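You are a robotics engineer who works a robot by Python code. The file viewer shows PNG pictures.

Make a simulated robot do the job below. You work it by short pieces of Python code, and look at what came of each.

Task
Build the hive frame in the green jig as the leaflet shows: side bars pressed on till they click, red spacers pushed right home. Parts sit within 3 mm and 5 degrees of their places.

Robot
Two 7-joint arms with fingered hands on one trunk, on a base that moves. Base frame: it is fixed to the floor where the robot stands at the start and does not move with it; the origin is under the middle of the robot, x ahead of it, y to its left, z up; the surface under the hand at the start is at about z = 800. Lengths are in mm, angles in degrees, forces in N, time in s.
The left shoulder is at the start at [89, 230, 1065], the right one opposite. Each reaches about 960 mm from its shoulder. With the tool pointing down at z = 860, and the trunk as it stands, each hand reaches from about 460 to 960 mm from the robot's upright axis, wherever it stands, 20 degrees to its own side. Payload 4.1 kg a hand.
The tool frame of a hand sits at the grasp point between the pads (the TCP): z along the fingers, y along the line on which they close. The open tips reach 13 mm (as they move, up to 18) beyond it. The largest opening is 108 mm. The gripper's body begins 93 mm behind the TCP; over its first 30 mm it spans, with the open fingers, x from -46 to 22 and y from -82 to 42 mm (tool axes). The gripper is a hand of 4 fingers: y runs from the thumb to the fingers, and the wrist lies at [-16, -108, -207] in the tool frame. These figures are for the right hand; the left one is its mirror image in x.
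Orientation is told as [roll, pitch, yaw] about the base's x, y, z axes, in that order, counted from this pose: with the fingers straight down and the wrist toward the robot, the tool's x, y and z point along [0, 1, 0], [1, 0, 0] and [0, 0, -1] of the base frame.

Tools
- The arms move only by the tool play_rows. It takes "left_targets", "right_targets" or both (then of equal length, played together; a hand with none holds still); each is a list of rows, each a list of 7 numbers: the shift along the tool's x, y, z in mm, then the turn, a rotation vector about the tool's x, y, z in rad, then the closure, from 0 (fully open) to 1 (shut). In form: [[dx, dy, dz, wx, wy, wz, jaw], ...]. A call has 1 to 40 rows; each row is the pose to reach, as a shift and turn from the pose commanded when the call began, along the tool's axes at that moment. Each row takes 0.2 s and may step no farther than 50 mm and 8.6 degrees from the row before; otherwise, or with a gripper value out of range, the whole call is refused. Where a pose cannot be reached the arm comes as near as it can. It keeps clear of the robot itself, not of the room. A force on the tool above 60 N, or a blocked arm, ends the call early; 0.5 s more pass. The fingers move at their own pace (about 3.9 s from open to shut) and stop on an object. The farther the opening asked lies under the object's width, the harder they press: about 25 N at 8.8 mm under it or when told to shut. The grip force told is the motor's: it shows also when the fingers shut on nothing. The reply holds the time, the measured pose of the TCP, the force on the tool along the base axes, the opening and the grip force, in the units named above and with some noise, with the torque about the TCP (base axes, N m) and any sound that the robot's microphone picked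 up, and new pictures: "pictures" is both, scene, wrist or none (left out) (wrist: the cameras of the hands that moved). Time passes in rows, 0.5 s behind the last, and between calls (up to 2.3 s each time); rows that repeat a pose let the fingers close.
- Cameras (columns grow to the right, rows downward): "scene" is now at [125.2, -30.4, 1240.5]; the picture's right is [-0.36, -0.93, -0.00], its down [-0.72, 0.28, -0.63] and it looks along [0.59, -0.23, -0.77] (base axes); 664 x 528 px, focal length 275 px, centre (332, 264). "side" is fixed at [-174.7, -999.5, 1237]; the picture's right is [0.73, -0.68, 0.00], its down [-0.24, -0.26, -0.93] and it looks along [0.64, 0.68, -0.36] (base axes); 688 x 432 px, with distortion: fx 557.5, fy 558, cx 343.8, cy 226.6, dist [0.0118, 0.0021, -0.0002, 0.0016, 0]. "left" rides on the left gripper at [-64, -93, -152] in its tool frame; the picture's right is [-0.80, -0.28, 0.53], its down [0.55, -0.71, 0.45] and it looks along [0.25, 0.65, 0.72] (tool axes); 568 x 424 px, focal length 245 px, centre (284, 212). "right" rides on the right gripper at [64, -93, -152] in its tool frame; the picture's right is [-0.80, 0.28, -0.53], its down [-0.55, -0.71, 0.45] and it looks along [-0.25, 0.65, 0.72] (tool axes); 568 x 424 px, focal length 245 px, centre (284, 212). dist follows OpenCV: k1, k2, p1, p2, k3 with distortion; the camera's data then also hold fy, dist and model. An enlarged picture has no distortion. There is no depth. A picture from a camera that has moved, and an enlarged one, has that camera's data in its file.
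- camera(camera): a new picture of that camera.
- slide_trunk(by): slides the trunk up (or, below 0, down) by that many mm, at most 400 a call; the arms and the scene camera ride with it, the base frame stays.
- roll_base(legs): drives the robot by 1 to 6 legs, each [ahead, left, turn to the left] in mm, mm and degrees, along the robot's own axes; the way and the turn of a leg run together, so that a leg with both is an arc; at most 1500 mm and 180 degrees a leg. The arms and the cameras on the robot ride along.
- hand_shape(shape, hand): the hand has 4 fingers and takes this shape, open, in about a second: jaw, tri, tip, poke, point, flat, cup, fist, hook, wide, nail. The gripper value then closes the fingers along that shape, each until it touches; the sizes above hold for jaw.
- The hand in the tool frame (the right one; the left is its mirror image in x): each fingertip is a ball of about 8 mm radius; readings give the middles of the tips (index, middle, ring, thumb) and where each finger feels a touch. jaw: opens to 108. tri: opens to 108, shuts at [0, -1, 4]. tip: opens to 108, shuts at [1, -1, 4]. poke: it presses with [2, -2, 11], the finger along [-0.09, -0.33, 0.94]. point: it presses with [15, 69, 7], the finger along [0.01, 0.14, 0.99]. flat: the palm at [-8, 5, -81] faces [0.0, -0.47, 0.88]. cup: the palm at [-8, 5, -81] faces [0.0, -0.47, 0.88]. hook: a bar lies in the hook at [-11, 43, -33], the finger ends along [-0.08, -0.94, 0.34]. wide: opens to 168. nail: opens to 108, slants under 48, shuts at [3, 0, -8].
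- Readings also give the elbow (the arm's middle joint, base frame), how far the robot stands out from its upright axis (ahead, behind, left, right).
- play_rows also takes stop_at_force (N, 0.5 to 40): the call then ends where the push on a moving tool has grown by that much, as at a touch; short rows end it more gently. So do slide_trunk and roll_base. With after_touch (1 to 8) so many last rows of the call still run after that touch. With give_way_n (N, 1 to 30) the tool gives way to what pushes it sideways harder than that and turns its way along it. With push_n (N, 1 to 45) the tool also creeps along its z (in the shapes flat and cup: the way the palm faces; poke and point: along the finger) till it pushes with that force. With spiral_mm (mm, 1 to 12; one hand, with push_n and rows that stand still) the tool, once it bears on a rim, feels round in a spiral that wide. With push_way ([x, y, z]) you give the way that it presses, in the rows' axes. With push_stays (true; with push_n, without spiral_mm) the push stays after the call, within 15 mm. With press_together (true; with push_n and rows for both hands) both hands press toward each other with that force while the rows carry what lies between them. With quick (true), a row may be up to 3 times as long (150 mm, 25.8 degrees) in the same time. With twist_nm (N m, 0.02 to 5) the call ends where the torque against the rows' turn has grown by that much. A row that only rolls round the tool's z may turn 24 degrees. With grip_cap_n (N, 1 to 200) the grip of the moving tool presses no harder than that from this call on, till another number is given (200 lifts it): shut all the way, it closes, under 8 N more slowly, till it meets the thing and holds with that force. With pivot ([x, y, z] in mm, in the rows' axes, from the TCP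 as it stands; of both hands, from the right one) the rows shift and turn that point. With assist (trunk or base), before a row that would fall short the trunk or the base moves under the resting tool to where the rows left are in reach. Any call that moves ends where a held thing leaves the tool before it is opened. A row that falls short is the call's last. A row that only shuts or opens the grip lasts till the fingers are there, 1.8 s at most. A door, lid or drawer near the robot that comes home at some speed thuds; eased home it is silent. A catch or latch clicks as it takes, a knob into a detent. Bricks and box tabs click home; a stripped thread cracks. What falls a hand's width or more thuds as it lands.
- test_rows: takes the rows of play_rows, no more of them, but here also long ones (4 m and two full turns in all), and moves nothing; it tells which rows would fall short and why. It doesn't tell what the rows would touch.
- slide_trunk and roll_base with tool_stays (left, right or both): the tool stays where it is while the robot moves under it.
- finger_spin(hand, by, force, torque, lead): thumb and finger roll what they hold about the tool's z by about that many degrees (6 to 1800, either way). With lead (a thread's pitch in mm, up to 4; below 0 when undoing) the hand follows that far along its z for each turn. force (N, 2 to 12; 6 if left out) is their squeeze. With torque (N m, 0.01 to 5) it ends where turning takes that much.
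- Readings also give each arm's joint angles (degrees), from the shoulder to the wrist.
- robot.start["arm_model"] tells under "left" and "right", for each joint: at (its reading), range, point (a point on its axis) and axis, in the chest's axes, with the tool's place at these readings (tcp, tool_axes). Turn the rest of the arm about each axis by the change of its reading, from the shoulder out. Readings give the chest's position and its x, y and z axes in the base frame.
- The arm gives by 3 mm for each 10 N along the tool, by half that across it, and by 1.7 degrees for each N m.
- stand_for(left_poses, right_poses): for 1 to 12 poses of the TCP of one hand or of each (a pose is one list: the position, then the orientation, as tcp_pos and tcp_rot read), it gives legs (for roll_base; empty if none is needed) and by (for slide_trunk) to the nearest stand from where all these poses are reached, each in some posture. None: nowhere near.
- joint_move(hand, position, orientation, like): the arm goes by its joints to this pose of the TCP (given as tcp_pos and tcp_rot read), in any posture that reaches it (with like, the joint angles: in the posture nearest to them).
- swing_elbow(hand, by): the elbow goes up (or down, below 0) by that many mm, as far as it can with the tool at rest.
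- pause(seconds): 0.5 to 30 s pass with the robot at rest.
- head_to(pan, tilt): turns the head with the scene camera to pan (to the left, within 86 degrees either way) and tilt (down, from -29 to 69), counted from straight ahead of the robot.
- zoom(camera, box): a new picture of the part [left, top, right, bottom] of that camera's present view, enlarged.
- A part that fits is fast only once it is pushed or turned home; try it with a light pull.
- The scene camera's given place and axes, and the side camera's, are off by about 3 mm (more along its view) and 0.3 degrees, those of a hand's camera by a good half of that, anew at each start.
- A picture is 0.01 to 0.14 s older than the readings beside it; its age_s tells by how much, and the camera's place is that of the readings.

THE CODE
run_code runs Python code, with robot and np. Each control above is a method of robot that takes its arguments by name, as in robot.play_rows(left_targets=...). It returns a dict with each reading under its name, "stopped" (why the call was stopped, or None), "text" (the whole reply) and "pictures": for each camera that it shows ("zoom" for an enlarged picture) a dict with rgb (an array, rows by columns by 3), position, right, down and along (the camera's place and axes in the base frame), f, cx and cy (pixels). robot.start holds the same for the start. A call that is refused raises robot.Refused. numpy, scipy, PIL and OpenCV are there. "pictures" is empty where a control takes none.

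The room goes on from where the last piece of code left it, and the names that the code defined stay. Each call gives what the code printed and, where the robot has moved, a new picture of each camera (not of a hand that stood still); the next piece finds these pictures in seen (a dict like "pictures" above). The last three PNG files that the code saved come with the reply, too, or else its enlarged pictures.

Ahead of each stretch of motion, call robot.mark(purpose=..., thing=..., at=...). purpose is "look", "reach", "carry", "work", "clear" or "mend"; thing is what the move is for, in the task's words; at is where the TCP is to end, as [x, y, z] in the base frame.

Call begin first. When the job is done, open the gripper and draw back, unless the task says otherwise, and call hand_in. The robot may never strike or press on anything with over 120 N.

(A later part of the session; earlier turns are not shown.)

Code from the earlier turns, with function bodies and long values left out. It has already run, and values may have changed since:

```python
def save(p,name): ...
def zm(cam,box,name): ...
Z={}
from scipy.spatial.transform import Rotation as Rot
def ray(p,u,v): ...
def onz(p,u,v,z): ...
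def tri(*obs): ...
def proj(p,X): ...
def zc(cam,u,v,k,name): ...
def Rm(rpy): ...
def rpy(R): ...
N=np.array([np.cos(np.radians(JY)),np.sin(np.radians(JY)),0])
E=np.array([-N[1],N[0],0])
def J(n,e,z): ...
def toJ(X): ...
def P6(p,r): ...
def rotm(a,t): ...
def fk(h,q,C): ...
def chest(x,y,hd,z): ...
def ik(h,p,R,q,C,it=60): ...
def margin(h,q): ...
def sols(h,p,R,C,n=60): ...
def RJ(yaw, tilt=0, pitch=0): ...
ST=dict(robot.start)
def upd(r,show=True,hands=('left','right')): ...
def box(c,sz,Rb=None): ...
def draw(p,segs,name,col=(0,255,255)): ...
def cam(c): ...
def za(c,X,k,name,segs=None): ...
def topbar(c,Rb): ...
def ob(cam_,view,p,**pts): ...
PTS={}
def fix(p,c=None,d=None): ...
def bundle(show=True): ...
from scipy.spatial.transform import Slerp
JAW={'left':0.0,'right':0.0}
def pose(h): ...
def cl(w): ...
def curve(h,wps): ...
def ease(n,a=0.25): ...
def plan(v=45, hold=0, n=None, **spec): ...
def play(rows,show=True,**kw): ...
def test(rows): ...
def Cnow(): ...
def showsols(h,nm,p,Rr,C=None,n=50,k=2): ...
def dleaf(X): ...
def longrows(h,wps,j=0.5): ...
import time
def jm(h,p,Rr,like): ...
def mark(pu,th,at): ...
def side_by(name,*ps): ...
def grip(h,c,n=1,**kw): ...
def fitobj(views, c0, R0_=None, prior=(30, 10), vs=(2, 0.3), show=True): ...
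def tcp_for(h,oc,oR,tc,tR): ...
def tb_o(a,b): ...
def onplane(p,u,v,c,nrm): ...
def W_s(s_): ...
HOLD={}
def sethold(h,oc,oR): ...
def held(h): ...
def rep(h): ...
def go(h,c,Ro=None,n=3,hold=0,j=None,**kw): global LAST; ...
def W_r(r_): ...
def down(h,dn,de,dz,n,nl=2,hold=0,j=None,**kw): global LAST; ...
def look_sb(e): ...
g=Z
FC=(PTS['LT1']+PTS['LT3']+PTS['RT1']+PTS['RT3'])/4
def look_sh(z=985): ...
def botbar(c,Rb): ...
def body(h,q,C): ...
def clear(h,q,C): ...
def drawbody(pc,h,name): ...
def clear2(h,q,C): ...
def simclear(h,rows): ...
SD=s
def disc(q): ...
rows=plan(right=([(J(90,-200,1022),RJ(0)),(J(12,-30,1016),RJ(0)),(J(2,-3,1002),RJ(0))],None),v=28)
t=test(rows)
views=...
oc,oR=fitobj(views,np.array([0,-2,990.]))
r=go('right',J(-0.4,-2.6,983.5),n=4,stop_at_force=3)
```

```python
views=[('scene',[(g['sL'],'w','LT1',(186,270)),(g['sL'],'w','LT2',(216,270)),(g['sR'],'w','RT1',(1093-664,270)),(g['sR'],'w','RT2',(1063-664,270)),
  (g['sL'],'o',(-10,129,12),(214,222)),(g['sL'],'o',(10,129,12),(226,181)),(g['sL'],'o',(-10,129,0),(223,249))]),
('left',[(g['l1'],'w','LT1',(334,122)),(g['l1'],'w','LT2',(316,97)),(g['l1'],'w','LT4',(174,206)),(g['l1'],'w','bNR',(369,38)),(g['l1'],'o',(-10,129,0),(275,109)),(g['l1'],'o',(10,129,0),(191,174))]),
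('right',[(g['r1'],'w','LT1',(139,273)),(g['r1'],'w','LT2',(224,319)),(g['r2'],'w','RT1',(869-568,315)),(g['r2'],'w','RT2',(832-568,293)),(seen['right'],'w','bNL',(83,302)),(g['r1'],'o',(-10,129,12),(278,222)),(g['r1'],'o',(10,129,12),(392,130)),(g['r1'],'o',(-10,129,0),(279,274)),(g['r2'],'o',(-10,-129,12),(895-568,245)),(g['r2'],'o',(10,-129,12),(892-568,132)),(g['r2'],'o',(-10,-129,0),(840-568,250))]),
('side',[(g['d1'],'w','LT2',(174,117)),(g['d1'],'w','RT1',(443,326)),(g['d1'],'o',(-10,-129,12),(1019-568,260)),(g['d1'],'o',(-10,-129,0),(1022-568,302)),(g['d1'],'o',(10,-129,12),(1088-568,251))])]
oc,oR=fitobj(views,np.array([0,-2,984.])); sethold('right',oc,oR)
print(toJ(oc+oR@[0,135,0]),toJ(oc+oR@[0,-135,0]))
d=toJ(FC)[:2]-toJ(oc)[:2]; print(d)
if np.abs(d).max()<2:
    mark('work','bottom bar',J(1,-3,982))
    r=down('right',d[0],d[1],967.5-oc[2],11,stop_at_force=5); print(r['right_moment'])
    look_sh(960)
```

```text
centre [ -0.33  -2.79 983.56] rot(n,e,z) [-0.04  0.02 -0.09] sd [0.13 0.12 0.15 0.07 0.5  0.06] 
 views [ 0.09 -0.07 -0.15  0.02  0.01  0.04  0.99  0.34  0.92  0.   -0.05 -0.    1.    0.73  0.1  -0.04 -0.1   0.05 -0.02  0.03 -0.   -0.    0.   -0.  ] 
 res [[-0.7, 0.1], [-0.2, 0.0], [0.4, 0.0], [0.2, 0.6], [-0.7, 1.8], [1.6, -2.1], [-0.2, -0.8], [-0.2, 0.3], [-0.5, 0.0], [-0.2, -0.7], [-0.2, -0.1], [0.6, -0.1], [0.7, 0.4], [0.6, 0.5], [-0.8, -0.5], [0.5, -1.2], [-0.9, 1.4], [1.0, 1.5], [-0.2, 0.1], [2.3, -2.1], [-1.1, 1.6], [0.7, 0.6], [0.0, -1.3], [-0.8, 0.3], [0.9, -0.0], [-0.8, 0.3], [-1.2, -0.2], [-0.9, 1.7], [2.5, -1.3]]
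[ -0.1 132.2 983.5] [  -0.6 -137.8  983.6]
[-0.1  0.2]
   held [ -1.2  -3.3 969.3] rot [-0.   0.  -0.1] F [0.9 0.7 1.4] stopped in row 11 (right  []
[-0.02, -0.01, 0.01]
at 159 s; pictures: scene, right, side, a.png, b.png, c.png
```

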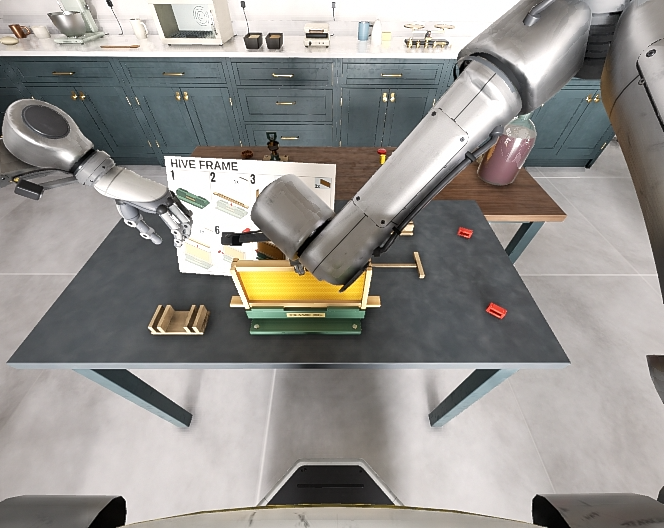

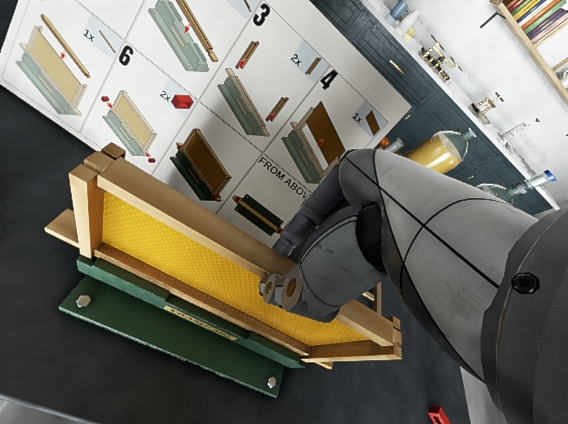

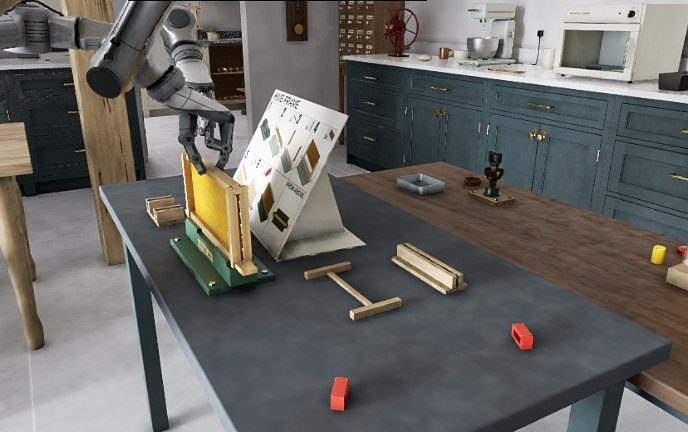

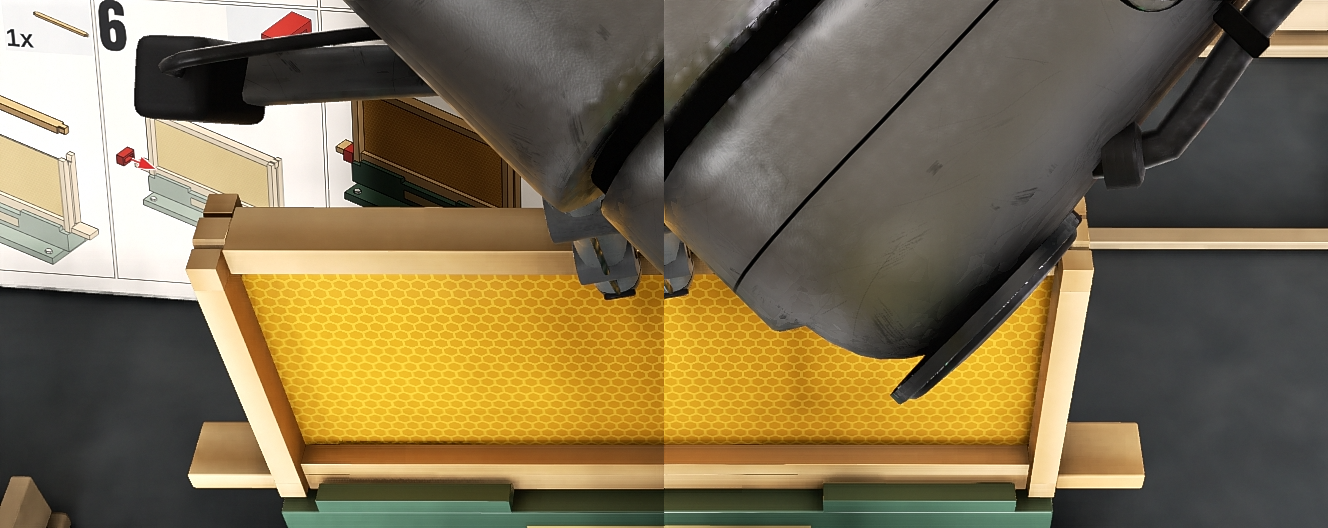

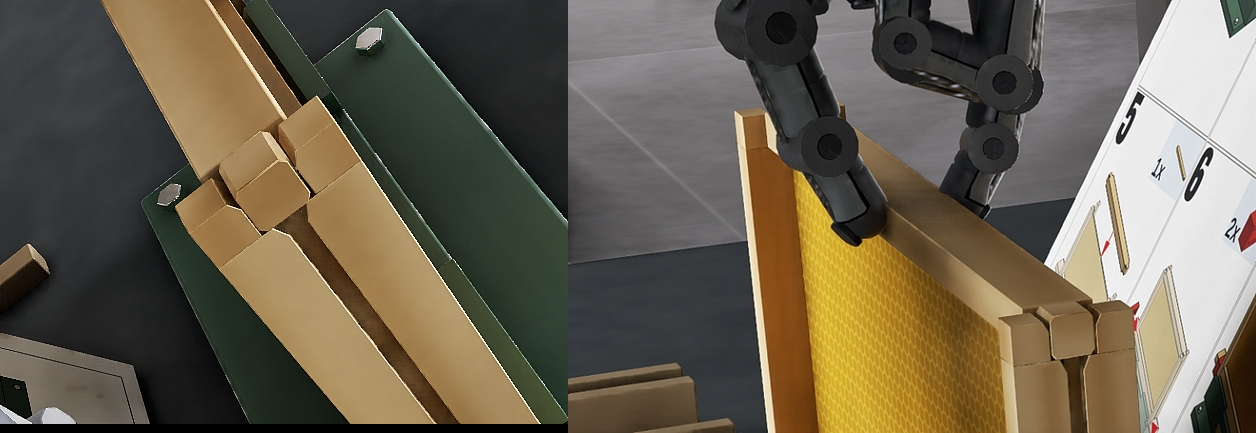

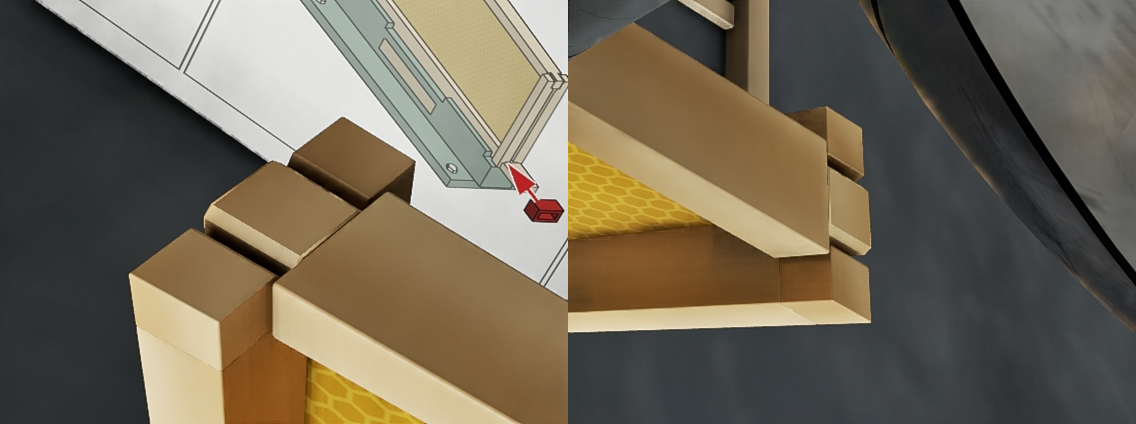

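```python
def spc(k):
    P=[PTS[k+str(i)] for i in (1,2,3,4)]; c=np.mean(P,0); d=(P[0]+P[1]-P[2]-P[3])/2
    return c,np.degrees(np.arctan2(d@E,d@N)),np.linalg.norm(d),np.linalg.norm(P[0]-P[1]+P[3]-P[2])/2
for k in 'pq': c,y,l,w=spc(k); print(toJ(c),y,l,w)
S1,Y1,_,_=spc('p'); S2,Y2,_,_=spc('q')
def at(p,z): p=np.array(p,float); p[2]=z; return p
def chain(h,wps,q,C):
    x,Rx,_,_=fk(h,q,C)
    for p,Rw in wps:
        sl=Slerp([0,1],Rot.from_matrix([Rx,Rw])); mm=999; ee=0
        for s in np.linspace(0,1,12)[1:]:
            q,e=ik(h,x+(p-x)*s,sl(s).as_matrix(),q,C); mm=min(mm,margin(h,q)); ee=max(ee,e)
        x,Rx=p,Rw; _,_,P,A=fk(h,q,C)
        print('  ',toJ(p).round(),q.round(),'m',round(mm),'err',round(ee),'clr',clear2(h,q,C),'disc',toJ(P[5]+SD*A[5]).round(),'elb',toJ(P[3]).round())
    return q
C=Cnow(); q=np.array(ST['right_joint angles'])
q=chain('right',[(J(0,-3,1020),RJ(0)),(J(0,-250,1000),RJ(15,15)),(at(S1,850),RJ(Y1,25)),(at(S1,815),RJ(Y1,25)),(J(0,-300,865),RJ(10,25)),(J(0,-195,852),RJ(0,25)),(J(0,-151,852),RJ(0,25)),(J(0,-250,880),RJ(0,25)),(at(S2,860),RJ(Y2,-50)),(at(S2,815),RJ(Y2,-50)),(J(150,-300,1060),RJ(30,-50))],q,C)
for lt,fw in ((0,0),(150,0),(300,0),(300,-50),(400,-50)):
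    print(lt,fw); C2=(C[0]+lt*E+fw*N,C[1])
    chain('right',[(J(0,200,1050),RJ(0,-50)),(J(0,195,852),RJ(0,-50)),(J(0,146,852),RJ(0,-50))],q,C2)
```

```text
[   0.6 -471.7  818.3] 51.95533074841811 37.729667208043864 15.729729162230445
[ 288.9 -487.   818.2] 63.97206832964477 37.6884850179943 15.268454355603794
   [  -0.   -3. 1020.] [ 120.   34. -108.  133.   64.  -69.  132.] m 11 err 0 clr [341, 226, 313, 203] disc [-168.  -86. 1182.] elb [ -81. -308. 1411.]
   [   0. -250. 1000.] [ 122.   80. -147.  141.   20.  -25.  115.] m 0 err 0 clr [398, 290, 366, 265] disc [-150. -389. 1132.] elb [-236. -581. 1390.]
   [   1. -472.  850.] [ 71.  86. -98.  94. 153. -49. -58.] m 0 err 0 clr [492, 438, 509, 436] disc [  35. -550. 1099.] elb [-250. -639. 1244.]
   [   1. -472.  815.] [ 67.  83. -97.  91. 154. -48. -61.] m 10 err 0 clr [487, 435, 505, 433] disc [  41. -552. 1064.] elb [-238. -635. 1224.]
   [   0. -300.  865.] [ 110.   68. -145.  130.  163.   24.  -19.] m 1 err 0 clr [370, 301, 358, 265] disc [ -77. -339. 1103.] elb [-157. -539. 1356.]
   [   0. -195.  852.] [ 111.   43. -147.  136.  164.   48.    5.] m 0 err 106 clr [321, 229, 303, 189] disc [-124. -236. 1068.] elb [ -70. -400. 1352.]
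   [  -0. -151.  852.] [ 113.   34. -147.  134.  164.   48.   13.] m 0 err 111 clr [301, 199, 278, 165] disc [-126. -204. 1062.] elb [ -58. -344. 1356.]
   [   0. -250.  880.] [ 112.   56. -147.  136.  164.   41.   -4.] m 0 err 114 clr [351, 269, 333, 223] disc [-107. -284. 1099.] elb [-115. -477. 1369.]
   [ 289. -487.  860.] [  96.   56. -144.   87.  130.   28.  -66.] m 0 err 17 clr [355, 371, 409, 435] disc [  79. -424. 1009.] elb [ -95. -499. 1280.]
   [ 289. -487.  815.] [  90.   53. -142.   83.  129.   30.  -65.] m 3 err 0 clr [351, 375, 409, 440] disc [  78. -424.  963.] elb [ -85. -494. 1242.]
   [ 150. -300. 1060.] [ 126.   61. -147.  132.  164.   57.  -82.] m 0 err 124 clr [353, 270, 331, 274] disc [ -69. -287. 1182.] elb [-163. -484. 1432.]
0 0
   [   0.  200. 1050.] [ 120.  -23.  -93.   53.   82. -113.   73.] m 0 err 187 clr [353, 249, 323, 233] disc [-186.  318. 1138.] elb [-175.   13. 1262.]
   [ -0. 195. 852.] [ 100.  -23. -108.   61.   77. -105.   92.] m 0 err 59 clr [241, 141, 211, 129] disc [-176.  247.  970.] elb [-138.  -20. 1161.]
   [  0. 146. 852.] [  88.  -23.  -99.   60.   57. -115.   83.] m 0 err 54 clr [251, 147, 222, 133] disc [-188.  251.  952.] elb [-136.  -36. 1107.]
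150 0
   [   0.  200. 1050.] [ 166.  -22. -131.   92.  138.  -59.   72.] m 0 err 169 clr [351, 248, 321, 233] disc [-184.  324. 1136.] elb [-334.  195. 1402.]
   [ -0. 195. 852.] [ 127.  -23. -129.   87.  104.  -75.  101.] m 0 err 0 clr [252, 149, 223, 137] disc [-186.  285.  975.] elb [-180.  163. 1281.]
   [  0. 146. 852.] [ 129.  -19. -131.   98.  101.  -70.  107.] m 0 err 0 clr [249, 146, 219, 133] disc [-184.  231.  983.] elb [-172.  150. 1303.]
300 0
   [   0.  200. 1050.] [ 161.   -5. -136.  123.  110.  -50.   95.] m 0 err 334 clr [351, 248, 321, 233] disc [-188.  296. 1165.] elb [-287.  270. 1478.]
   [ -0. 195. 852.] [ 138.  -23. -144.  114.   97.  -48.  119.] m 0 err 0 clr [252, 149, 223, 137] disc [-178.  272. 1001.] elb [-210.  322. 1325.]
   [  0. 146. 852.] [ 133.  -16. -147.  121.   85.  -52.  127.] m 0 err 0 clr [249, 146, 219, 133] disc [-172.  219. 1013.] elb [-170.  287. 1336.]
300 -50
   [   0.  200. 1050.] [ 148.    4. -134.  116.  100.  -62.   94.] m 0 err 213 clr [351, 248, 321, 233] disc [-188.  297. 1163.] elb [-257.  213. 1475.]
   [ -0. 195. 852.] [ 128.  -13. -144.  108.   90.  -59.  113.] m 3 err 0 clr [252, 149, 223, 137] disc [-181.  276.  992.] elb [-193.  267. 1322.]
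   [  0. 146. 852.] [ 125.   -8. -147.  114.   81.  -59.  119.] m 0 err 0 clr [249, 146, 219, 133] disc [-178.  223. 1001.] elb [-170.  235. 1331.]
400 -50
   [   0.  200. 1050.] [ 144.   17. -140.  129.   83.  -65.  102.] m 0 err 317 clr [351, 248, 321, 233] disc [-186.  290. 1174.] elb [-220.  222. 1495.]
   [ -0. 195. 852.] [ 119.    3. -147.  119.   70.  -67.  122.] m 0 err 0 clr [252, 149, 223, 137] disc [-176.  270. 1005.] elb [-128.  266. 1332.]
   [  0. 146. 852.] [ 114.   14. -147.  123.   61.  -75.  121.] m 0 err 0 clr [249, 146, 219, 133] disc [-176.  221. 1004.] elb [-101.  192. 1325.]
at 159 s; pictures: none, as the robot has not moved
```

```python
def run(h,wps,q,C,n=8):
    x,Rx,_,_=fk(h,q,C); mm=999; ee=0; m6=999; lo=9999; cc=999
    for p,Rw in wps:
        sl=Slerp([0,1],Rot.from_matrix([Rx,Rw]))
        for s in np.linspace(0,1,n+1)[1:]:
            q,e=ik(h,x+(p-x)*s,sl(s).as_matrix(),q,C,25); mm=min(mm,margin(h,q)); ee=max(ee,e); m6=min(m6,abs(q[5]))
            _,_,P,A=fk(h,q,C); lo=min(lo,P[3][2]-75,(P[5]+SD*A[5])[2]-35)
        x,Rx=p,Rw
    return q,round(mm),round(ee),round(m6),round(lo)
def search(h,start,wps,C,n=60,k=4):
    o=[]
    for q in sols(h,*start,C,n):
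        q2,mm,ee,m6,lo=run(h,[start]+wps,q,C)
        if ee<2 and lo>850: o.append((mm,m6,lo,q.round(),q2.round()))
    o.sort(key=lambda x:-x[0])
    for x in o[:k]: print('   ',x)
    return o
for S_,Y_,nm in ((S1,Y1,'S1'),(S2,Y2,'S2')):
  for dy in (0,-180):
    print(nm,dy,'-> right end')
    search('right',(at(S_,815),RJ(Y_+dy,22)),[(J(0,-300,865),RJ((Y_+dy)*.3,22)),(J(0,-195,852),RJ(0,22)),(J(0,-151,852),RJ(0,22))],C,k=3)
for lt in (0,150):
 C2=(C[0]+lt*E,C[1])
 for S_,Y_,nm in ((S1,Y1,'S1'),(S2,Y2,'S2')):
  for dy in (0,-180):
    print(lt,nm,dy,'-> left end, base then at +300')
    search('right',(at(S_,815),RJ(Y_+dy,-50)),[(at(S_,900),RJ(Y_+dy,-50)),(J(0,195-300+lt,1020),RJ(0,-50)),(J(0,195-300+lt,852),RJ(0,-50)),(J(0,146-300+lt,852),RJ(0,-50))],C2,k=3)
```

```text
S1 0 -> right end
    (9, 1, 910, array([  68.,   83., -117.,   87.,   -7.,   44.,   90.]), array([  75.,   60., -113.,  135.,    4.,  -57.,  136.]))
    (6, 30, 873, array([ 26.,  79., -40.,  98., 121., -58., -39.]), array([ 27.,  46., -55., 137.,  16., -77.,  87.]))
    (6, 20, 924, array([ 38.,  83., -58.,  97., 130., -51., -45.]), array([ 35.,  53., -66., 137.,  15., -72.,  97.]))
S1 -180 -> right end
    (6, 49, 996, array([  57.,   65.,  -75.,  103., -121.,  109.,    7.]), array([  76.,   59.,  -92.,  128., -149.,   55.,  -65.]))
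    (5, 49, 997, array([  56.,   65.,  -74.,  103., -122.,  110.,    6.]), array([  75.,   60.,  -91.,  128., -148.,   56.,  -66.]))
    (0, 46, 983, array([  99.,   51., -139.,  101.,  -94.,   70.,   19.]), array([ 101.,   48., -121.,  130., -160.,   50.,  -33.]))
S2 0 -> right end
S2 -180 -> right end
    (9, 47, 1030, array([  74.,   35.,  -87.,   29., -120.,   82.,  -40.]), array([  86.,   57., -103.,  128., -152.,   53.,  -55.]))
    (9, 47, 1030, array([  75.,   35.,  -91.,   29., -116.,   81.,  -40.]), array([  89.,   56., -107.,  129., -153.,   52.,  -50.]))
    (9, 51, 1031, array([  70.,   35.,  -67.,   32., -138.,   87.,  -43.]), array([  69.,   60.,  -83.,  128., -147.,   57.,  -72.]))
0 S1 0 -> left end, base then at +300
0 S1 -180 -> left end, base then at +300
    (11, 87, 933, array([  86.,   44., -134.,   63.,  140., -100.,  122.]), array([ 112.,    7., -131.,  121.,   73.,  -87.,  121.]))
    (10, 92, 936, array([  84.,   46., -129.,   64.,  137., -102.,  124.]), array([ 108.,   10., -128.,  121.,   71.,  -92.,  119.]))
    (6, 83, 946, array([  81.,   46., -140.,   46.,  -43.,  105.,  -77.]), array([ 113.,    4., -128.,   98., -102.,   83.,  -80.]))
0 S2 0 -> left end, base then at +300
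    (0, 3, 1001, array([  71.,   64., -100.,   68., -151.,   -4., -169.]), array([  94.,   16., -107.,  101., -121.,  108.,  -90.]))
    (0, 1, 1001, array([  71.,   64.,  -97.,   70., -164.,   -1., -157.]), array([  94.,   16., -107.,  101., -121.,  108.,  -90.]))
    (0, 4, 1001, array([  72.,   63., -101.,   67., -148.,   -5., -172.]), array([  94.,   16., -107.,  101., -121.,  108.,  -90.]))
0 S2 -180 -> left end, base then at +300
150 S1 0 -> left end, base then at +300
150 S1 -180 -> left end, base then at +300
    (0, 102, 906, array([  67.,   48., -108.,   35.,  111., -115.,  104.]), array([ 101.,   14., -122.,  121.,   66., -102.,  116.]))
    (0, 102, 906, array([  67.,   48., -108.,   35.,  111., -115.,  103.]), array([ 101.,   14., -122.,  121.,   66., -102.,  116.]))
    (0, 102, 906, array([  67.,   48., -108.,   35.,  111., -115.,  103.]), array([ 101.,   14., -122.,  121.,   66., -102.,  116.]))
150 S2 0 -> left end, base then at +300
    (0, 16, 862, array([  60.,   66., -105.,   59.,   53.,   22.,  -15.]), array([  95.,   17., -118.,  121.,   63., -108.,  112.]))
    (0, 18, 870, array([  67.,   65., -117.,   61.,   68.,   25.,  -23.]), array([  95.,   17., -118.,  121.,   63., -108.,  112.]))
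    (0, 4, 1001, array([  75.,   57., -133.,   36., -129.,  -37., -168.]), array([  94.,   16., -107.,  101., -121.,  108.,  -90.]))
150 S2 -180 -> left end, base then at +300
at 159 s; pictures: none, as the robot has not moved
```

```python
t0=time.time(); RES={}
for lt in (-250,-400,-550):
  C2=(C[0]+lt*E,C[1]); sh=(lt-55)*E+30*N   # placing stand: 55 left, 30 back of the present one
  for dy in (0,-180):
    print('left S1',lt,dy)
    RES['L',lt,dy]=search('left',(at(S1,815),RJ(Y1+dy,-22)),[(at(S1,900),RJ(Y1+dy,-22)),(J(0,200,900)+sh,RJ(0,-22)),(J(0,195,852)+sh,RJ(0,-22)),(J(0,146,852)+sh,RJ(0,-22))],C2,k=3)
    print('right S2',lt,dy)
    RES['R',lt,dy]=search('right',(at(S2,815),RJ(Y2+dy,22)),[(at(S2,900),RJ(Y2+dy,22)),(J(0,-205,900)+sh,RJ(0,22)),(J(0,-200,852)+sh,RJ(0,22)),(J(0,-151,852)+sh,RJ(0,22))],C2,k=3)
print(time.time()-t0)
```

```text
left S1 -250 0
    (12, 31, 915, array([  88.,   -1.,  -93.,   83., -127.,   98.,  -15.]), array([  89.,   64., -109.,  124., -151.,   41.,  -59.]))
    (0, 30, 925, array([ 120.,  -14., -124.,   80.,  -90.,   62.,   -4.]), array([ 101.,   57., -124.,  125., -161.,   39.,  -40.]))
    (0, 30, 925, array([ 124.,  -16., -128.,   80.,  -85.,   57.,   -4.]), array([ 101.,   57., -124.,  125., -161.,   39.,  -40.]))
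right S2 -250 0
left S1 -250 -180
    (10, 1, 1017, array([  93.,   -2., -133.,   42.,    2.,   74.,   84.]), array([  78.,   68., -118.,  130.,    2.,  -44.,  135.]))
    (7, 33, 899, array([ 76.,   2., -72.,  56., 116., -84., -58.]), array([ 43.,  65., -73., 133.,  19., -57., 101.]))
    (6, 58, 889, array([ 70.,  -0., -60.,  57., 102., -91., -55.]), array([ 24.,  52., -47., 134.,  24., -70.,  80.]))
right S2 -250 -180
    (1, 45, 916, array([  72.,    9.,  -76.,   35.,   48., -101.,  165.]), array([ 51.,  67., -84., 133.,  15., -53., 110.]))
    (0, 45, 916, array([  72.,    9.,  -76.,   35.,   48., -101.,  165.]), array([ 51.,  67., -83., 133.,  15., -53., 109.]))
    (0, 41, 919, array([ 76.,  11., -89.,  38.,  62., -98., 169.]), array([ 63.,  69., -99., 132.,  10., -49., 121.]))
left S1 -400 0
    (11, 31, 921, array([  87.,   19.,  -99.,  107., -131.,   97.,   -8.]), array([  91.,   63., -111.,  124., -152.,   41.,  -57.]))
    (0, 30, 934, array([ 105.,   10., -118.,  105., -117.,   77.,    6.]), array([ 101.,   57., -124.,  125., -161.,   39.,  -40.]))
    (0, 30, 938, array([ 110.,    6., -122.,  105., -113.,   71.,    9.]), array([ 101.,   57., -124.,  125., -161.,   39.,  -40.]))
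right S2 -400 0
left S1 -400 -180
    (7, 34, 899, array([ 70.,  25., -73.,  82., 116., -83., -56.]), array([ 40.,  64., -69., 133.,  20., -59.,  99.]))
    (3, 3, 1003, array([ 100.,   15., -144.,   71.,    8.,   63.,   68.]), array([  64.,   69., -100.,  132.,   10.,  -49.,  121.]))
    (0, 1, 1021, array([  85.,   23., -113.,   64.,  -29.,   70.,   89.]), array([  97.,   60., -142.,  127.,  -13.,  -40.,  162.]))
right S2 -400 -180
left S1 -550 0
    (10, 32, 916, array([  79.,   42.,  -99.,  124., -142.,   95.,  -14.]), array([  86.,   65., -105.,  124., -149.,   42.,  -63.]))
    (8, 30, 922, array([  86.,   40., -107.,  124., -139.,   91.,   -7.]), array([  93.,   62., -115.,  124., -154.,   40.,  -53.]))
    (3, 30, 926, array([  90.,   37., -112.,  123., -137.,   87.,   -3.]), array([  98.,   59., -120.,  125., -158.,   40.,  -45.]))
right S2 -550 0
left S1 -550 -180
    (11, 1, 1009, array([  90.,   38., -128.,   76.,  -22.,   67.,   74.]), array([  84.,   66., -125.,  130.,   -2.,  -43.,  142.]))
    (10, 3, 1004, array([  94.,   36., -136.,   78.,  -14.,   65.,   69.]), array([  75.,   68., -114.,  131.,    4.,  -45.,  132.]))
    (7, 19, 900, array([ 73.,  43., -84.,  91., 126., -79., -68.]), array([ 52.,  68., -84., 133.,  15., -53., 110.]))
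right S2 -550 -180
20.365568161010742
at 159 s; pictures: none, as the robot has not moved
```

```python
TL=17
for fw,lt in ((0,0),(0,-230),(-40,-230)):
  C2=(C[0]+lt*E+fw*N,C[1]); sh=(lt-55)*E+(fw+50)*N
  for dy in (0,-180):
    if lt:
      print('left S1',fw,lt,dy)
      RES['L',fw,lt,dy]=search('left',(at(S1,815),RJ(Y1+dy,-TL)),[(at(S1,900),RJ(Y1+dy,-TL)),(J(0,200,900)+sh,RJ(0,-TL)),(J(0,195,852)+sh,RJ(0,-TL)),(J(0,146,852)+sh,RJ(0,-TL))],C2,n=100,k=3)
    print('right S2',fw,lt,dy)
    RES['R',fw,lt,dy]=search('right',(at(S2,815),RJ(Y2+dy,TL)),[(at(S2,880),RJ(Y2+dy,TL)),(J(0,-205,880)+sh,RJ(0,TL)),(J(0,-200,852)+sh,RJ(0,TL)),(J(0,-151,852)+sh,RJ(0,TL))],C2,n=100,k=3)
showsols('right','S2',at(S2,815),RJ(Y2,TL),(C[0]-230*E,C[1]),100,3)
```

```text
right S2 0 0 0
right S2 0 0 -180
    (18, 42, 1036, array([  73.,   32.,  -76.,   20., -127.,   84.,  -50.]), array([  72.,   65.,  -86.,  119., -139.,   50.,  -84.]))
    (18, 42, 1036, array([  74.,   32.,  -77.,   20., -126.,   84.,  -50.]), array([  73.,   65.,  -87.,  119., -139.,   49.,  -83.]))
    (17, 39, 1036, array([  75.,   31.,  -86.,   19., -117.,   82.,  -49.]), array([  80.,   64.,  -96.,  119., -141.,   46.,  -76.]))
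left S1 0 -230 0
    (14, 34, 926, array([  91.,   -5.,  -94.,   75., -121.,   96.,  -21.]), array([  90.,   61., -109.,  120., -144.,   43.,  -66.]))
    (12, 36, 925, array([  89.,   -4.,  -91.,   76., -124.,   98.,  -22.]), array([  87.,   62., -105.,  120., -143.,   44.,  -70.]))
    (11, 36, 924, array([  88.,   -4.,  -91.,   76., -125.,   99.,  -23.]), array([  87.,   63., -104.,  120., -143.,   44.,  -70.]))
right S2 0 -230 0
left S1 0 -230 -180
    (12, 5, 1025, array([  96.,   -2., -135.,   47.,    6.,   67.,   80.]), array([  83.,   64., -120.,  129.,    8.,  -47.,  132.]))
    (11, 5, 1024, array([  96.,   -2., -136.,   48.,    8.,   66.,   79.]), array([  81.,   65., -118.,  129.,    9.,  -47.,  130.]))
    (9, 40, 909, array([ 76.,   2., -71.,  60., 112., -80., -57.]), array([ 45.,  62., -71., 131.,  23., -63.,  96.]))
right S2 0 -230 -180
    (3, 50, 925, array([  74.,    9.,  -78.,   30.,   53., -100.,  159.]), array([ 56.,  65., -86., 131.,  19., -57., 107.]))
    (1, 53, 923, array([  72.,    6.,  -67.,   26.,   42., -100.,  155.]), array([ 50.,  64., -78., 131.,  21., -60., 102.]))
    (1, 53, 923, array([  72.,    7.,  -70.,   27.,   45., -100.,  156.]), array([ 49.,  63., -77., 131.,  21., -60., 101.]))
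left S1 -40 -230 0
    (18, 34, 922, array([  93.,   -4.,  -96.,   69., -119.,   90.,  -25.]), array([  92.,   60., -111.,  120., -145.,   42.,  -63.]))
    (17, 33, 922, array([  93.,   -4.,  -97.,   69., -118.,   90.,  -25.]), array([  93.,   60., -112.,  120., -146.,   42.,  -62.]))
    (12, 31, 924, array([  98.,   -5., -103.,   68., -111.,   85.,  -23.]), array([  99.,   57., -120.,  120., -150.,   40.,  -54.]))
right S2 -40 -230 0
left S1 -40 -230 -180
    (9, 21, 909, array([ 82.,  -5., -75.,  39., 120., -83., -70.]), array([ 59.,  66., -89., 131.,  19., -56., 109.]))
    (9, 34, 909, array([ 79.,  -5., -70.,  40., 114., -85., -68.]), array([ 50.,  63., -77., 131.,  21., -61., 101.]))
    (9, 61, 897, array([ 75.,  -6., -57.,  42., 100., -90., -66.]), array([ 29.,  51., -50., 131.,  25., -74.,  79.]))
right S2 -40 -230 -180
right S2
at 159 s; pictures: none, as the robot has not moved
```

```python
def dense(h,wps,step=25):
    p,Rr=pose(h); out=[]
    for p2,R2 in wps:
        a=np.degrees(Rot.from_matrix(Rr.T@R2).magnitude()); n=max(1,int(np.ceil(a/step))); sl=Slerp([0,1],Rot.from_matrix([Rr,R2]))
        out+=[(p+(p2-p)*s,sl(s).as_matrix()) for s in np.linspace(0,1,n+1)[1:]]; p,Rr=p2,R2
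    return out
def tst(h,wps):
    r=robot.test_rows(**longrows(h,dense(h,wps,45))); print('   ',h,len(dense(h,wps,45)),r['text'].split('\n')[0][:230])
for fw,lt in ((60,-250),(60,-320)):
  for fw2,lt2 in ((-40,55),):
    o=-(fw*N+lt*E); o2=-(fw2*N+lt2*E); print(fw,lt,fw2,lt2)
    WR=[(J(0,-3,1025),RJ(0)),(J(150,-230,1000),RJ(40,TL)),(at(S2,815)+o,RJ(Y2,TL)),(at(S2,880)+o,RJ(Y2,TL)),(J(0,-230,880)+o2,RJ(0,TL)),(J(0,-200,852)+o2,RJ(0,TL)),(J(0,-148,852)+o2,RJ(0,TL))]
    WL=[(J(0,150,1060),RJ(-100,-5)),(at(S1,1040)+o,RJ(Y1-180,-TL)),(at(S1,815)+o,RJ(Y1-180,-TL)),(at(S1,1040)+o,RJ(-100,-TL)),(J(0,230,1040)+o2,RJ(-20,-TL)),(J(0,195,852)+o2,RJ(0,-TL)),(J(0,143,852)+o2,RJ(0,-TL))]
    tst('right',WR); tst('left',WL)
chain('right',WR,np.array(ST['right_joint angles']),C); chain('left',WL,np.array(ST['left_joint angles']),C);
```

```text
60 -250 -40 55
    right 8 every row is in reach
    left 8 left hand would fall short: row 3, 5, 6, 7, 8 (row 3: the arm would meet the other arm; short by 68.0 mm and 0.0 degrees; another posture of the arm reaches the last pose; with assist the robot looks for a place from which the row
60 -320 -40 55
    right 8 every row is in reach
    left 8 left hand would fall short: row 3, 4, 5, 6, 7, 8 (row 3: the arm would meet the other arm; short by 89.0 mm and 0.0 degrees; another posture of the arm reaches the last pose; with assist the robot looks for a place from which the 
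   [  -0.   -3. 1025.] [ 121.   34. -107.  133.   64.  -69.  131.] m 11 err 0 clr [344, 228, 316, 206] disc [-168.  -85. 1187.] elb [ -84. -309. 1415.]
   [ 150. -230. 1000.] [ 102.   67. -107.  107.  119.  -27.    8.] m 10 err 0 clr [282, 185, 259, 177] disc [  45. -291. 1214.] elb [-142. -536. 1333.]
   [ 229. -167.  815.] [ 75.  36. -82.  57. 129. -52. -41.] m 35 err 0 clr [129, 125, 156, 149] disc [ 218. -224. 1068.] elb [ -48. -408. 1137.]
   [ 229. -167.  880.] [ 80.  41. -83.  64. 130. -53. -36.] m 34 err 0 clr [137, 109, 156, 129] disc [ 210. -226. 1130.] elb [ -49. -426. 1179.]
   [  40. -285.  880.] [ 112.   59. -147.  128.  164.   32.   -9.] m 0 err 33 clr [340, 275, 323, 235] disc [ -63. -310. 1099.] elb [-126. -494. 1369.]
   [  40. -255.  852.] [ 110.   51. -147.  127.  164.   38.   -4.] m 0 err 32 clr [311, 244, 293, 205] disc [ -68. -278. 1070.] elb [ -91. -450. 1353.]
   [  40. -203.  852.] [ 112.   42. -147.  127.  164.   41.    4.] m 0 err 39 clr [283, 201, 265, 161] disc [ -74. -235. 1064.] elb [ -69. -392. 1357.]
   [   0.  150. 1060.] [ 70.  73. -63.  99. -52.  76. 119.] m 39 err 0 clr [199, 207, 261, 206] disc [  -3.  190. 1321.] elb [-180.  485. 1220.]
   [ -59. -152. 1040.] [ 87.  25. -73.  79. -51.  82. 125.] m 33 err 0 clr [135, 202, 234, 227] disc [  -5. -139. 1297.] elb [ -26.  205. 1195.]
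   [ -59. -152.  815.] [ 70.  18. -83.  70. -62.  73. 111.] m 34 err 0 clr [24, 86, 129, 127] disc [   7. -161. 1072.] elb [ -48.  193. 1069.]
   [ -59. -152. 1040.] [ 85.  35. -73.  92. -57.  63. 151.] m 21 err 0 clr [160, 216, 251, 237] disc [ -47.  -83. 1286.] elb [ -35.  266. 1204.]
   [  40.  175. 1040.] [ 127.   82. -147.  116.  -41.   14.  172.] m 0 err 8 clr [275, 195, 280, 188] disc [ -53.  202. 1269.] elb [-257.  473. 1395.]
   [ 40. 140. 852.] [  95.   67. -139.  127.   -6.  -38.  148.] m 0 err 22 clr [233, 117, 205, 95] disc [ -26.  144. 1100.] elb [-144.  441. 1285.]
   [ 40.  88. 852.] [  96.   59. -137.  128.   -1.  -44.  150.] m 8 err 0 clr [229, 114, 201, 92] disc [ -29.   90. 1099.] elb [-108.  401. 1282.]
at 159 s; pictures: scene, side
```

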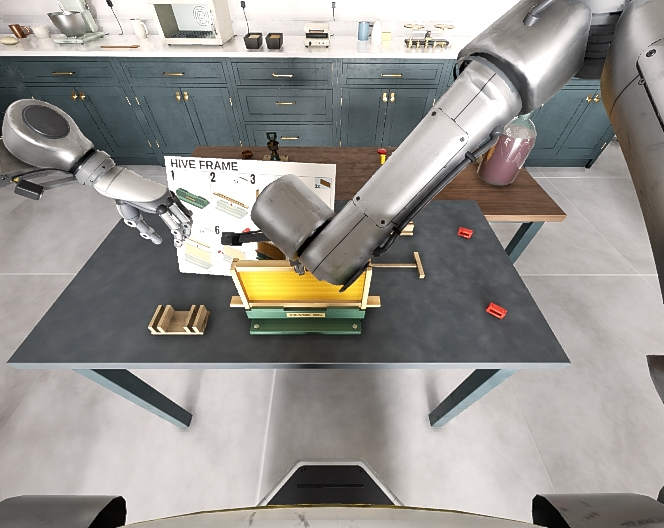

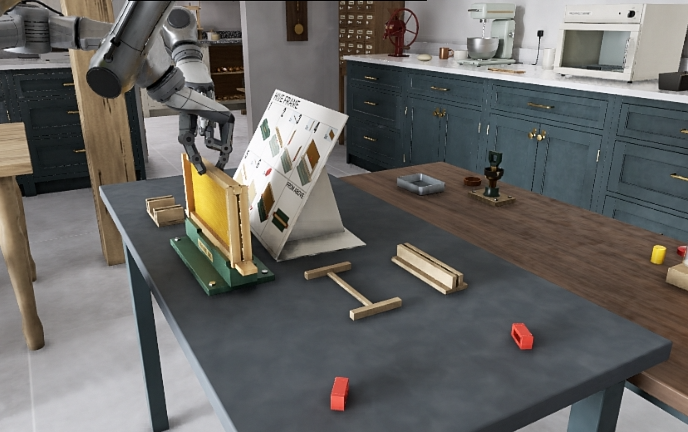

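```python
mark('clear','bottom bar',J(0,-3,1025))
r=grip('right',cl(40),show=False); HOLD.pop('right')
p,Rr=pose('right'); pl,Rl=pose('left')
rows=plan(right=([(p+[0,0,35],Rr),(J(50,-110,1030),RJ(15,6)),(J(170,-220,990),RJ(45,TL))],cl(58)),left=([(J(30,250,1060),RJ(-95,-3)),(J(-20,140,1075),RJ(-110,-10))],None),v=30)
t=test(rows)
if 'short' not in t['text']:
    mark('reach','red spacer',at(S2,815))
    r=play(rows)
    Z['j3']=za('scene',J(0,-3,900),4,'a.png')
    fw,lt,fw2,lt2=60,-360,-40,0; o=-(fw*N+lt*E); o2=-(fw2*N+lt2*E)
    WL=[(at(S1,1040)+o,RJ(Y1-180,-TL)),(at(S1,815)+o,RJ(Y1-180,-TL)),(at(S1,1040)+o+100*E,RJ(-100,-TL)),(J(0,230,1040)+o2,RJ(-20,-TL)),(J(0,195,852)+o2,RJ(0,-TL)),(J(0,143,852)+o2,RJ(0,-TL))]
    tst('left',WL)
```

```text
tips [[0.2, 28.3, 4.8], [-10.1, -4.3, -52.2], [-27.0, -8.3, -59.5], [-2.1, -28.3, 2.8]]
14 rows: every row is in reach
left fingertips at the last pose, as now bent (base frame): [[305.0, -4.0, 1074.0], [321.0, -14.0, 1070.0], [335.0, -24.0, 1071.0], [339.0, 29.0, 1073.0]]
right fingertips at the last pose, as now bent (base frame): [[450.0, -368.0, 986.0], [436.0, -407.0, 1037.0], [442.0, -425.0, 1040.0], [403.0, -399.0, 987.0]]
t 163.9 stopped: None
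  right J [ 169.7 -220.8  990.7] rot [17.2, -0.1, 31.4] F(n,e,z) [ 0.2  0.4 -0.2] M [0.0, 0.04, -0.01] w 57.1 gf 0.1 q [ 96.  64. -99. 100. 122. -33.  -0.]
  left J [ -21.   138.8 1076. ] rot [-10.0, 0.2, -123.5] F(n,e,z) [-1.  -0.4  0.2] M [-0.01, -0.01, 0.01] w 31.1 gf 0.1 q [ 73.  70. -63.  98. -49.  85. 116.]
  * left joints allow a turn about the tool's z of [290.0, -50.0]
  * right joints allow a turn about the tool's z of [190.0, -100.0]
    left 7 left hand would fall short: row 6, 7 (row 6: joint 3, 7 at its end (1 is at the shoulder); short by 155.0 mm and 17.0 degrees; another posture of the arm reaches the last pose; with assist the robot looks for a place from which th
at 164 s; pictures: scene, right, left, side, a.png
```

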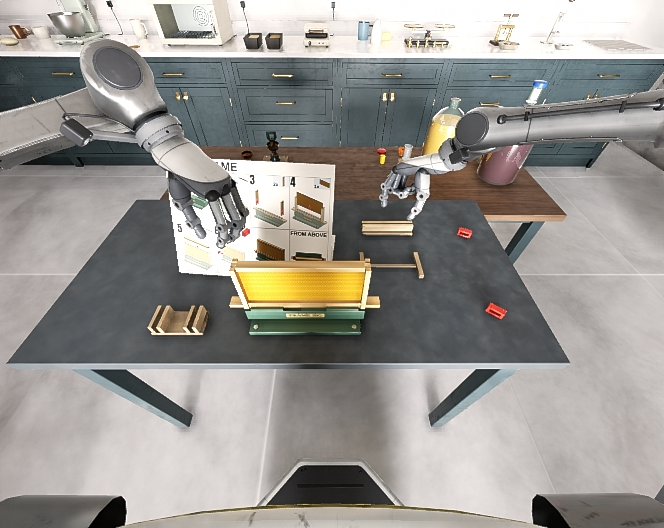

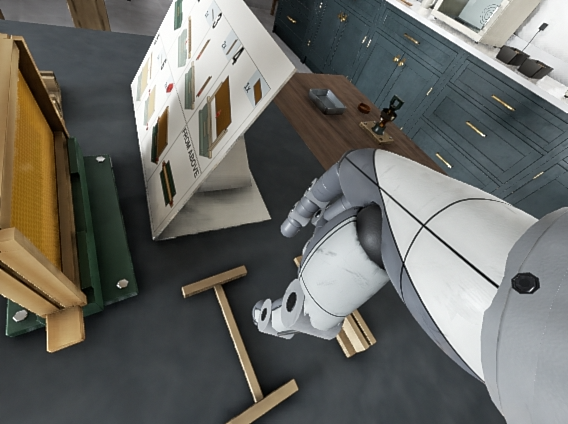

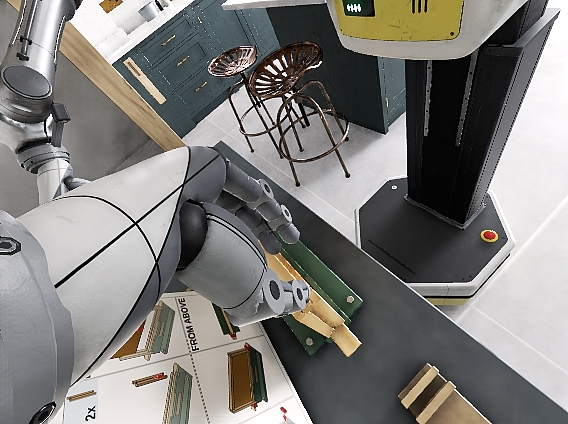

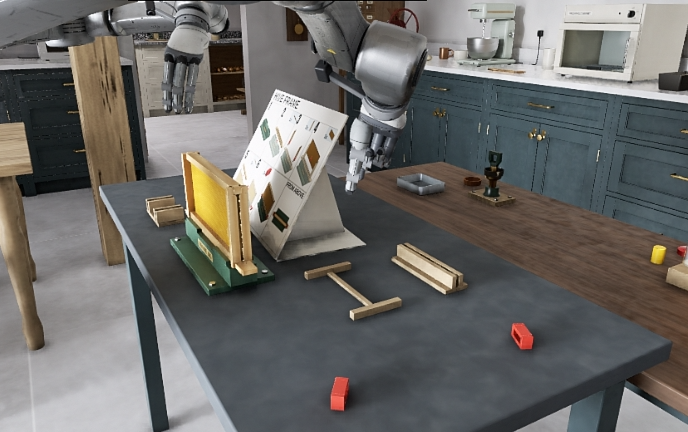

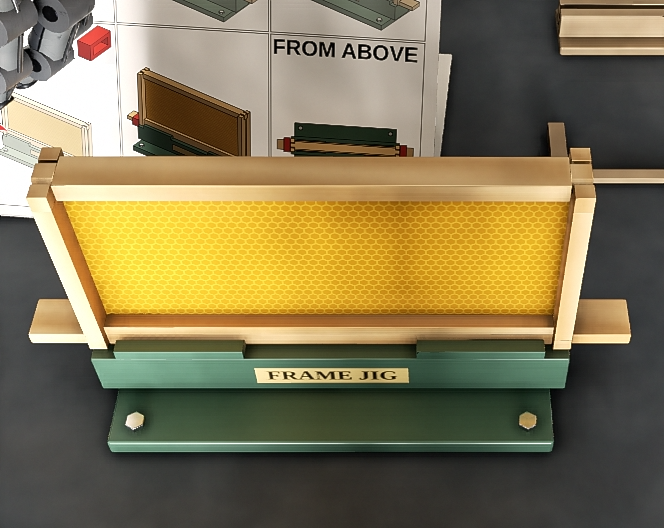

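```python
pl_=fix(seen['left'],'left'); ps=fix(seen['scene'],'scene')
Z['st']=zc('left',320,125,3,'a.png')
print('stool feet',[toJ(onz(pl_,u,v,0)).round() for u,v in [(347,179),(315,160),(282,145),(338,130)]],'base',[toJ(onz(pl_,u,v,170)).round() for u,v in [(357,208),(390,178),(360,250)]])
print('leg',toJ(onz(ps,436,428,0)),'base front',toJ(onz(ps,333,460,170)))
for fw,lt in ((60,-320),):
  o=-(fw*N+lt*E); o2=-(-40*N)
  P0=[(at(S1,1000)+o,RJ(Y1-180,-TL)),(at(S1,815)+o,RJ(Y1-180,-TL))]; P9=[(J(0,195,852)+o2,RJ(0,-TL)),(J(0,143,852)+o2,RJ(0,-TL))]
  for nm,mid in [('a',[(at(S1,860)+o,RJ(-60,-TL)),(at(S1,900)+o+100*E,RJ(0,-TL)),(J(-60,100,1030),RJ(0,-TL))]),
                 ('b',[(J(-20,0,880),RJ(-50,-TL)),(J(0,60,950),RJ(0,-TL)),(J(0,100,1030),RJ(0,-TL))]),
                 ('c',[(J(-20,-50,950),RJ(-70,-TL)),(J(0,0,1030),RJ(0,-TL))]),
                 ('d',[(J(60,-50,950),RJ(-70,-TL)),(J(100,0,1030),RJ(0,-TL))])]:
    print(nm); tst('left',P0+mid+[(J(0,230,1020)+o2,RJ(0,-TL))]+P9)
```

```text
stool feet [array([-629., -669.,    0.]), array([-634., -993.,    0.]), array([ -604., -1386.,     0.]), array([ -944., -1063.,     0.])] base [array([-435., -369.,  170.]), array([-669., -360.,  170.]), array([-274., -203.,  170.])]
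leg [ -99.3 -530.2    0. ] base front [-233.5  -71.5  170. ]
a
    left 10 left hand would fall short: row 7, 8 (row 7: joint 4, 7 at its end (1 is at the shoulder); short by 188.0 mm and 0.0 degrees; another posture of the arm reaches the last pose; with assist the robot looks for a place from which the
b
    left 10 left hand would fall short: row 7 (row 7: joint 3, 4 at its end (1 is at the shoulder); short by 33.0 mm and 0.0 degrees; another posture of the arm reaches the last pose; with assist the robot looks for a place from which the row
c
    left 9 every row is in reach
d
    left 9 every row is in reach
at 164 s; pictures: scene, side, a.png
```

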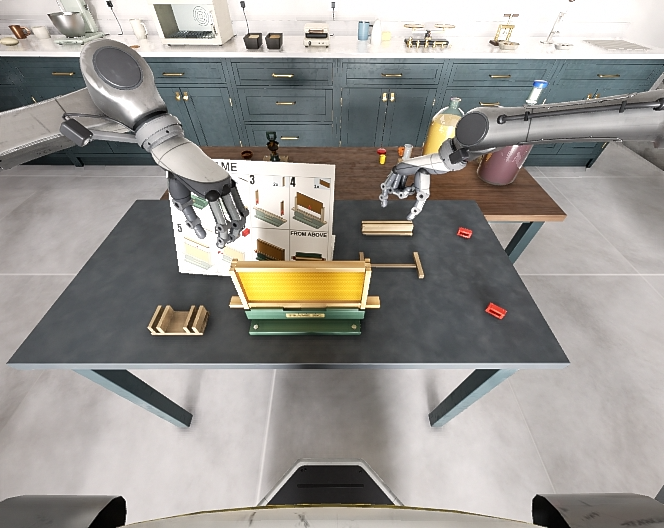

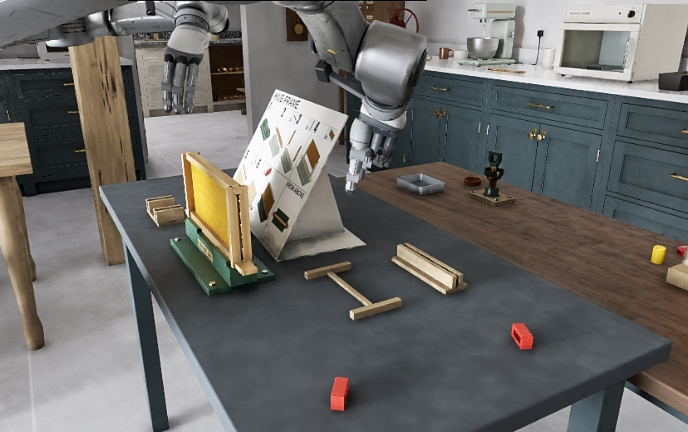

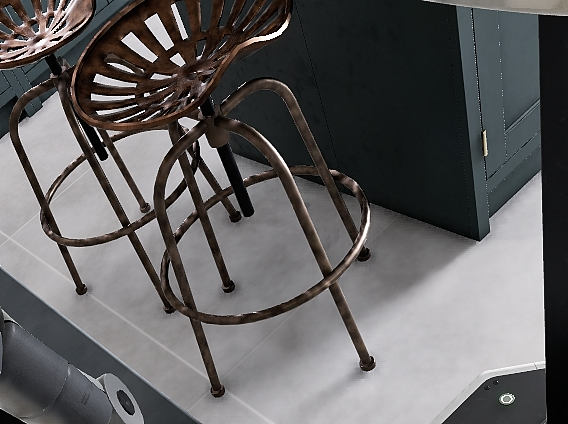

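```python
pz=fix(Z['st'],'left')
F=np.array([toJ(onz(pz,u,v,0)) for u,v in [(217,393),(367,366),(229,289),(363,257)]]); print(F,F.mean(0),np.linalg.norm(F-F.mean(0),axis=1))
print('cabinet',toJ(onz(pz,480,239,0)),toJ(onz(pz,540,175,0)),toJ(onz(pz,380,203,0)))
for z in (250,300,350): print(z,'ring',[toJ(onz(pz,u,v,z)).round()[:2].tolist() for u,v in [(165,275),(230,320),(330,278),(365,215),(300,170)]])
print('seat',[toJ(onz(pz,u,v,720)).round()[:2].tolist() for u,v in [(75,110),(130,128),(210,92),(290,35)]])
bx=np.array(ST['robot x, y, heading']); print('base',toJ([bx[0],bx[1],0]))
for z in (120,170,220): print(z,[toJ(onz(pl_,u,v,z)).round()[:2].tolist() for u,v in [(356,208),(390,178),(360,250),(420,283),(480,282),(514,243)]])
```

```text
[[ -400.2  -924.5     0. ]
 [ -647.4  -680.4     0. ]
 [ -646.3 -1167.8     0. ]
 [ -892.   -926.8     0. ]] [-646.5 -924.9    0. ] [246.3 244.5 242.9 245.5]
cabinet [-1055.   -721.1     0. ] [-1276.4  -736.9     0. ] [-1055.2 -1024.5     0. ]
250 ring [[-474.0, -1062.0], [-463.0, -812.0], [-645.0, -710.0], [-807.0, -773.0], [-858.0, -1019.0]]
300 ring [[-452.0, -996.0], [-441.0, -759.0], [-613.0, -662.0], [-768.0, -721.0], [-815.0, -956.0]]
350 ring [[-429.0, -930.0], [-418.0, -706.0], [-582.0, -613.0], [-728.0, -670.0], [-773.0, -892.0]]
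seat [[-425.0, -919.0], [-431.0, -758.0], [-535.0, -687.0], [-671.0, -662.0]]
base [-499.5  -64.5    0. ]
120 [[-451.0, -402.0], [-700.0, -388.0], [-286.0, -224.0], [-333.0, 51.0], [-476.0, 190.0], [-684.0, 187.0]]
170 [[-432.0, -373.0], [-669.0, -360.0], [-274.0, -203.0], [-319.0, 59.0], [-455.0, 193.0], [-655.0, 189.0]]
220 [[-413.0, -344.0], [-639.0, -332.0], [-262.0, -182.0], [-306.0, 68.0], [-435.0, 195.0], [-625.0, 192.0]]
at 164 s; pictures: none, as the robot has not moved
```

```python
mark('reach','red spacer',at(S1,815))
r=upd(robot.roll_base(legs=[[60,-260,0]]))
r=upd(robot.hand_shape(shape='tip',hand='left'),False); JAW['left']=0.0
FP=np.array([J(n,e,z) for n in(-17,17) for e in np.linspace(-143,138,30) for z in np.linspace(845,981,12)])
def clearF(h,q,C):
    p,r=body(h,q,C); _,_,P,A=fk(h,q,C)
    p=np.r_[p,[P[3]+A[3]*25,P[3]-A[3]*25]]; r=np.r_[r,75,75]
    return round((np.linalg.norm(p[:,None]-FP[None],axis=2).min(1)-r).min())
def sim(h,rows):
    p,Rr=pose(h); q=np.array(ST[h+'_joint angles']); C=Cnow(); o=[]
    for row in rows[h+'_targets']:
        q,e=ik(h,p+Rr@row[:3],Rr@Rot.from_rotvec(row[3:6]).as_matrix(),q,C); o.append([min(clear2(h,q,C)),clearF(h,q,C)])
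    print(h,'leaf,frame',np.min(o,0),o[-1],q.round(),toJ(fk(h,q,C)[2][3])); return np.min(o)
RS1=RJ(Y1-180,-TL); RS2=RJ(Y2,TL)
rows=plan(right=([(at(S2,880),RS2),(at(S2,845),RS2)],None),left=([(J(15,-330,1020),RS1),(at(S1,890),RS1),(at(S1,845),RS1)],cl(58)),v=32)
t=test(rows); sim('right',rows); sim('left',rows)
sim('left',plan(left=([(J(15,-330,1020),RS1),(at(S1,890),RS1),(at(S1,815),RS1)],cl(58)),v=32)); print(toJ(ST['left_elbow']))
```

```text
t 166.3 stopped: None
  left J [  38.8 -118.4 1076.9] rot [-10.0, 0.2, -123.4] F(n,e,z) [-0.2  0.3  0.7] M [0.01, -0.02, -0.01] w 31.1 gf 0.1 q [ 73.  70. -63.  98. -49.  85. 116.]
  right J [ 230.3 -477.2  991.3] rot [17.1, 0.1, 31.9] F(n,e,z) [ 0.8 -0.4  0.4] M [-0.01, -0.03, 0.01] w 57.1 gf 0.1 q [ 96.  64. -99. 100. 122. -33.  -1.]
18 rows: every row is in reach
left fingertips at the last pose, as now bent (base frame): [[157.0, -625.0, 840.0], [222.0, -605.0, 887.0], [236.0, -617.0, 888.0], [255.0, -557.0, 840.0]]
right fingertips at the last pose, as now bent (base frame): [[503.0, -642.0, 841.0], [496.0, -690.0, 891.0], [508.0, -705.0, 894.0], [459.0, -702.0, 841.0]]
right leaf,frame [413 389] [435, 437] [ 75.  43. -81.  59. 131. -57. -44.] [   1.3 -706.9 1157. ]
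left leaf,frame [118   6] [130, 6] [ 74.  11. -82.  63. -60.  74. 113.] [  14.9 -123.6 1084.8]
left leaf,frame [118  -9] [127, -9] [ 72.   9. -83.  60. -61.  73. 111.] [   8.7 -128.3 1068.3]
[-106.   207.3 1225.7]
at 167 s; pictures: scene, right, left, side
```

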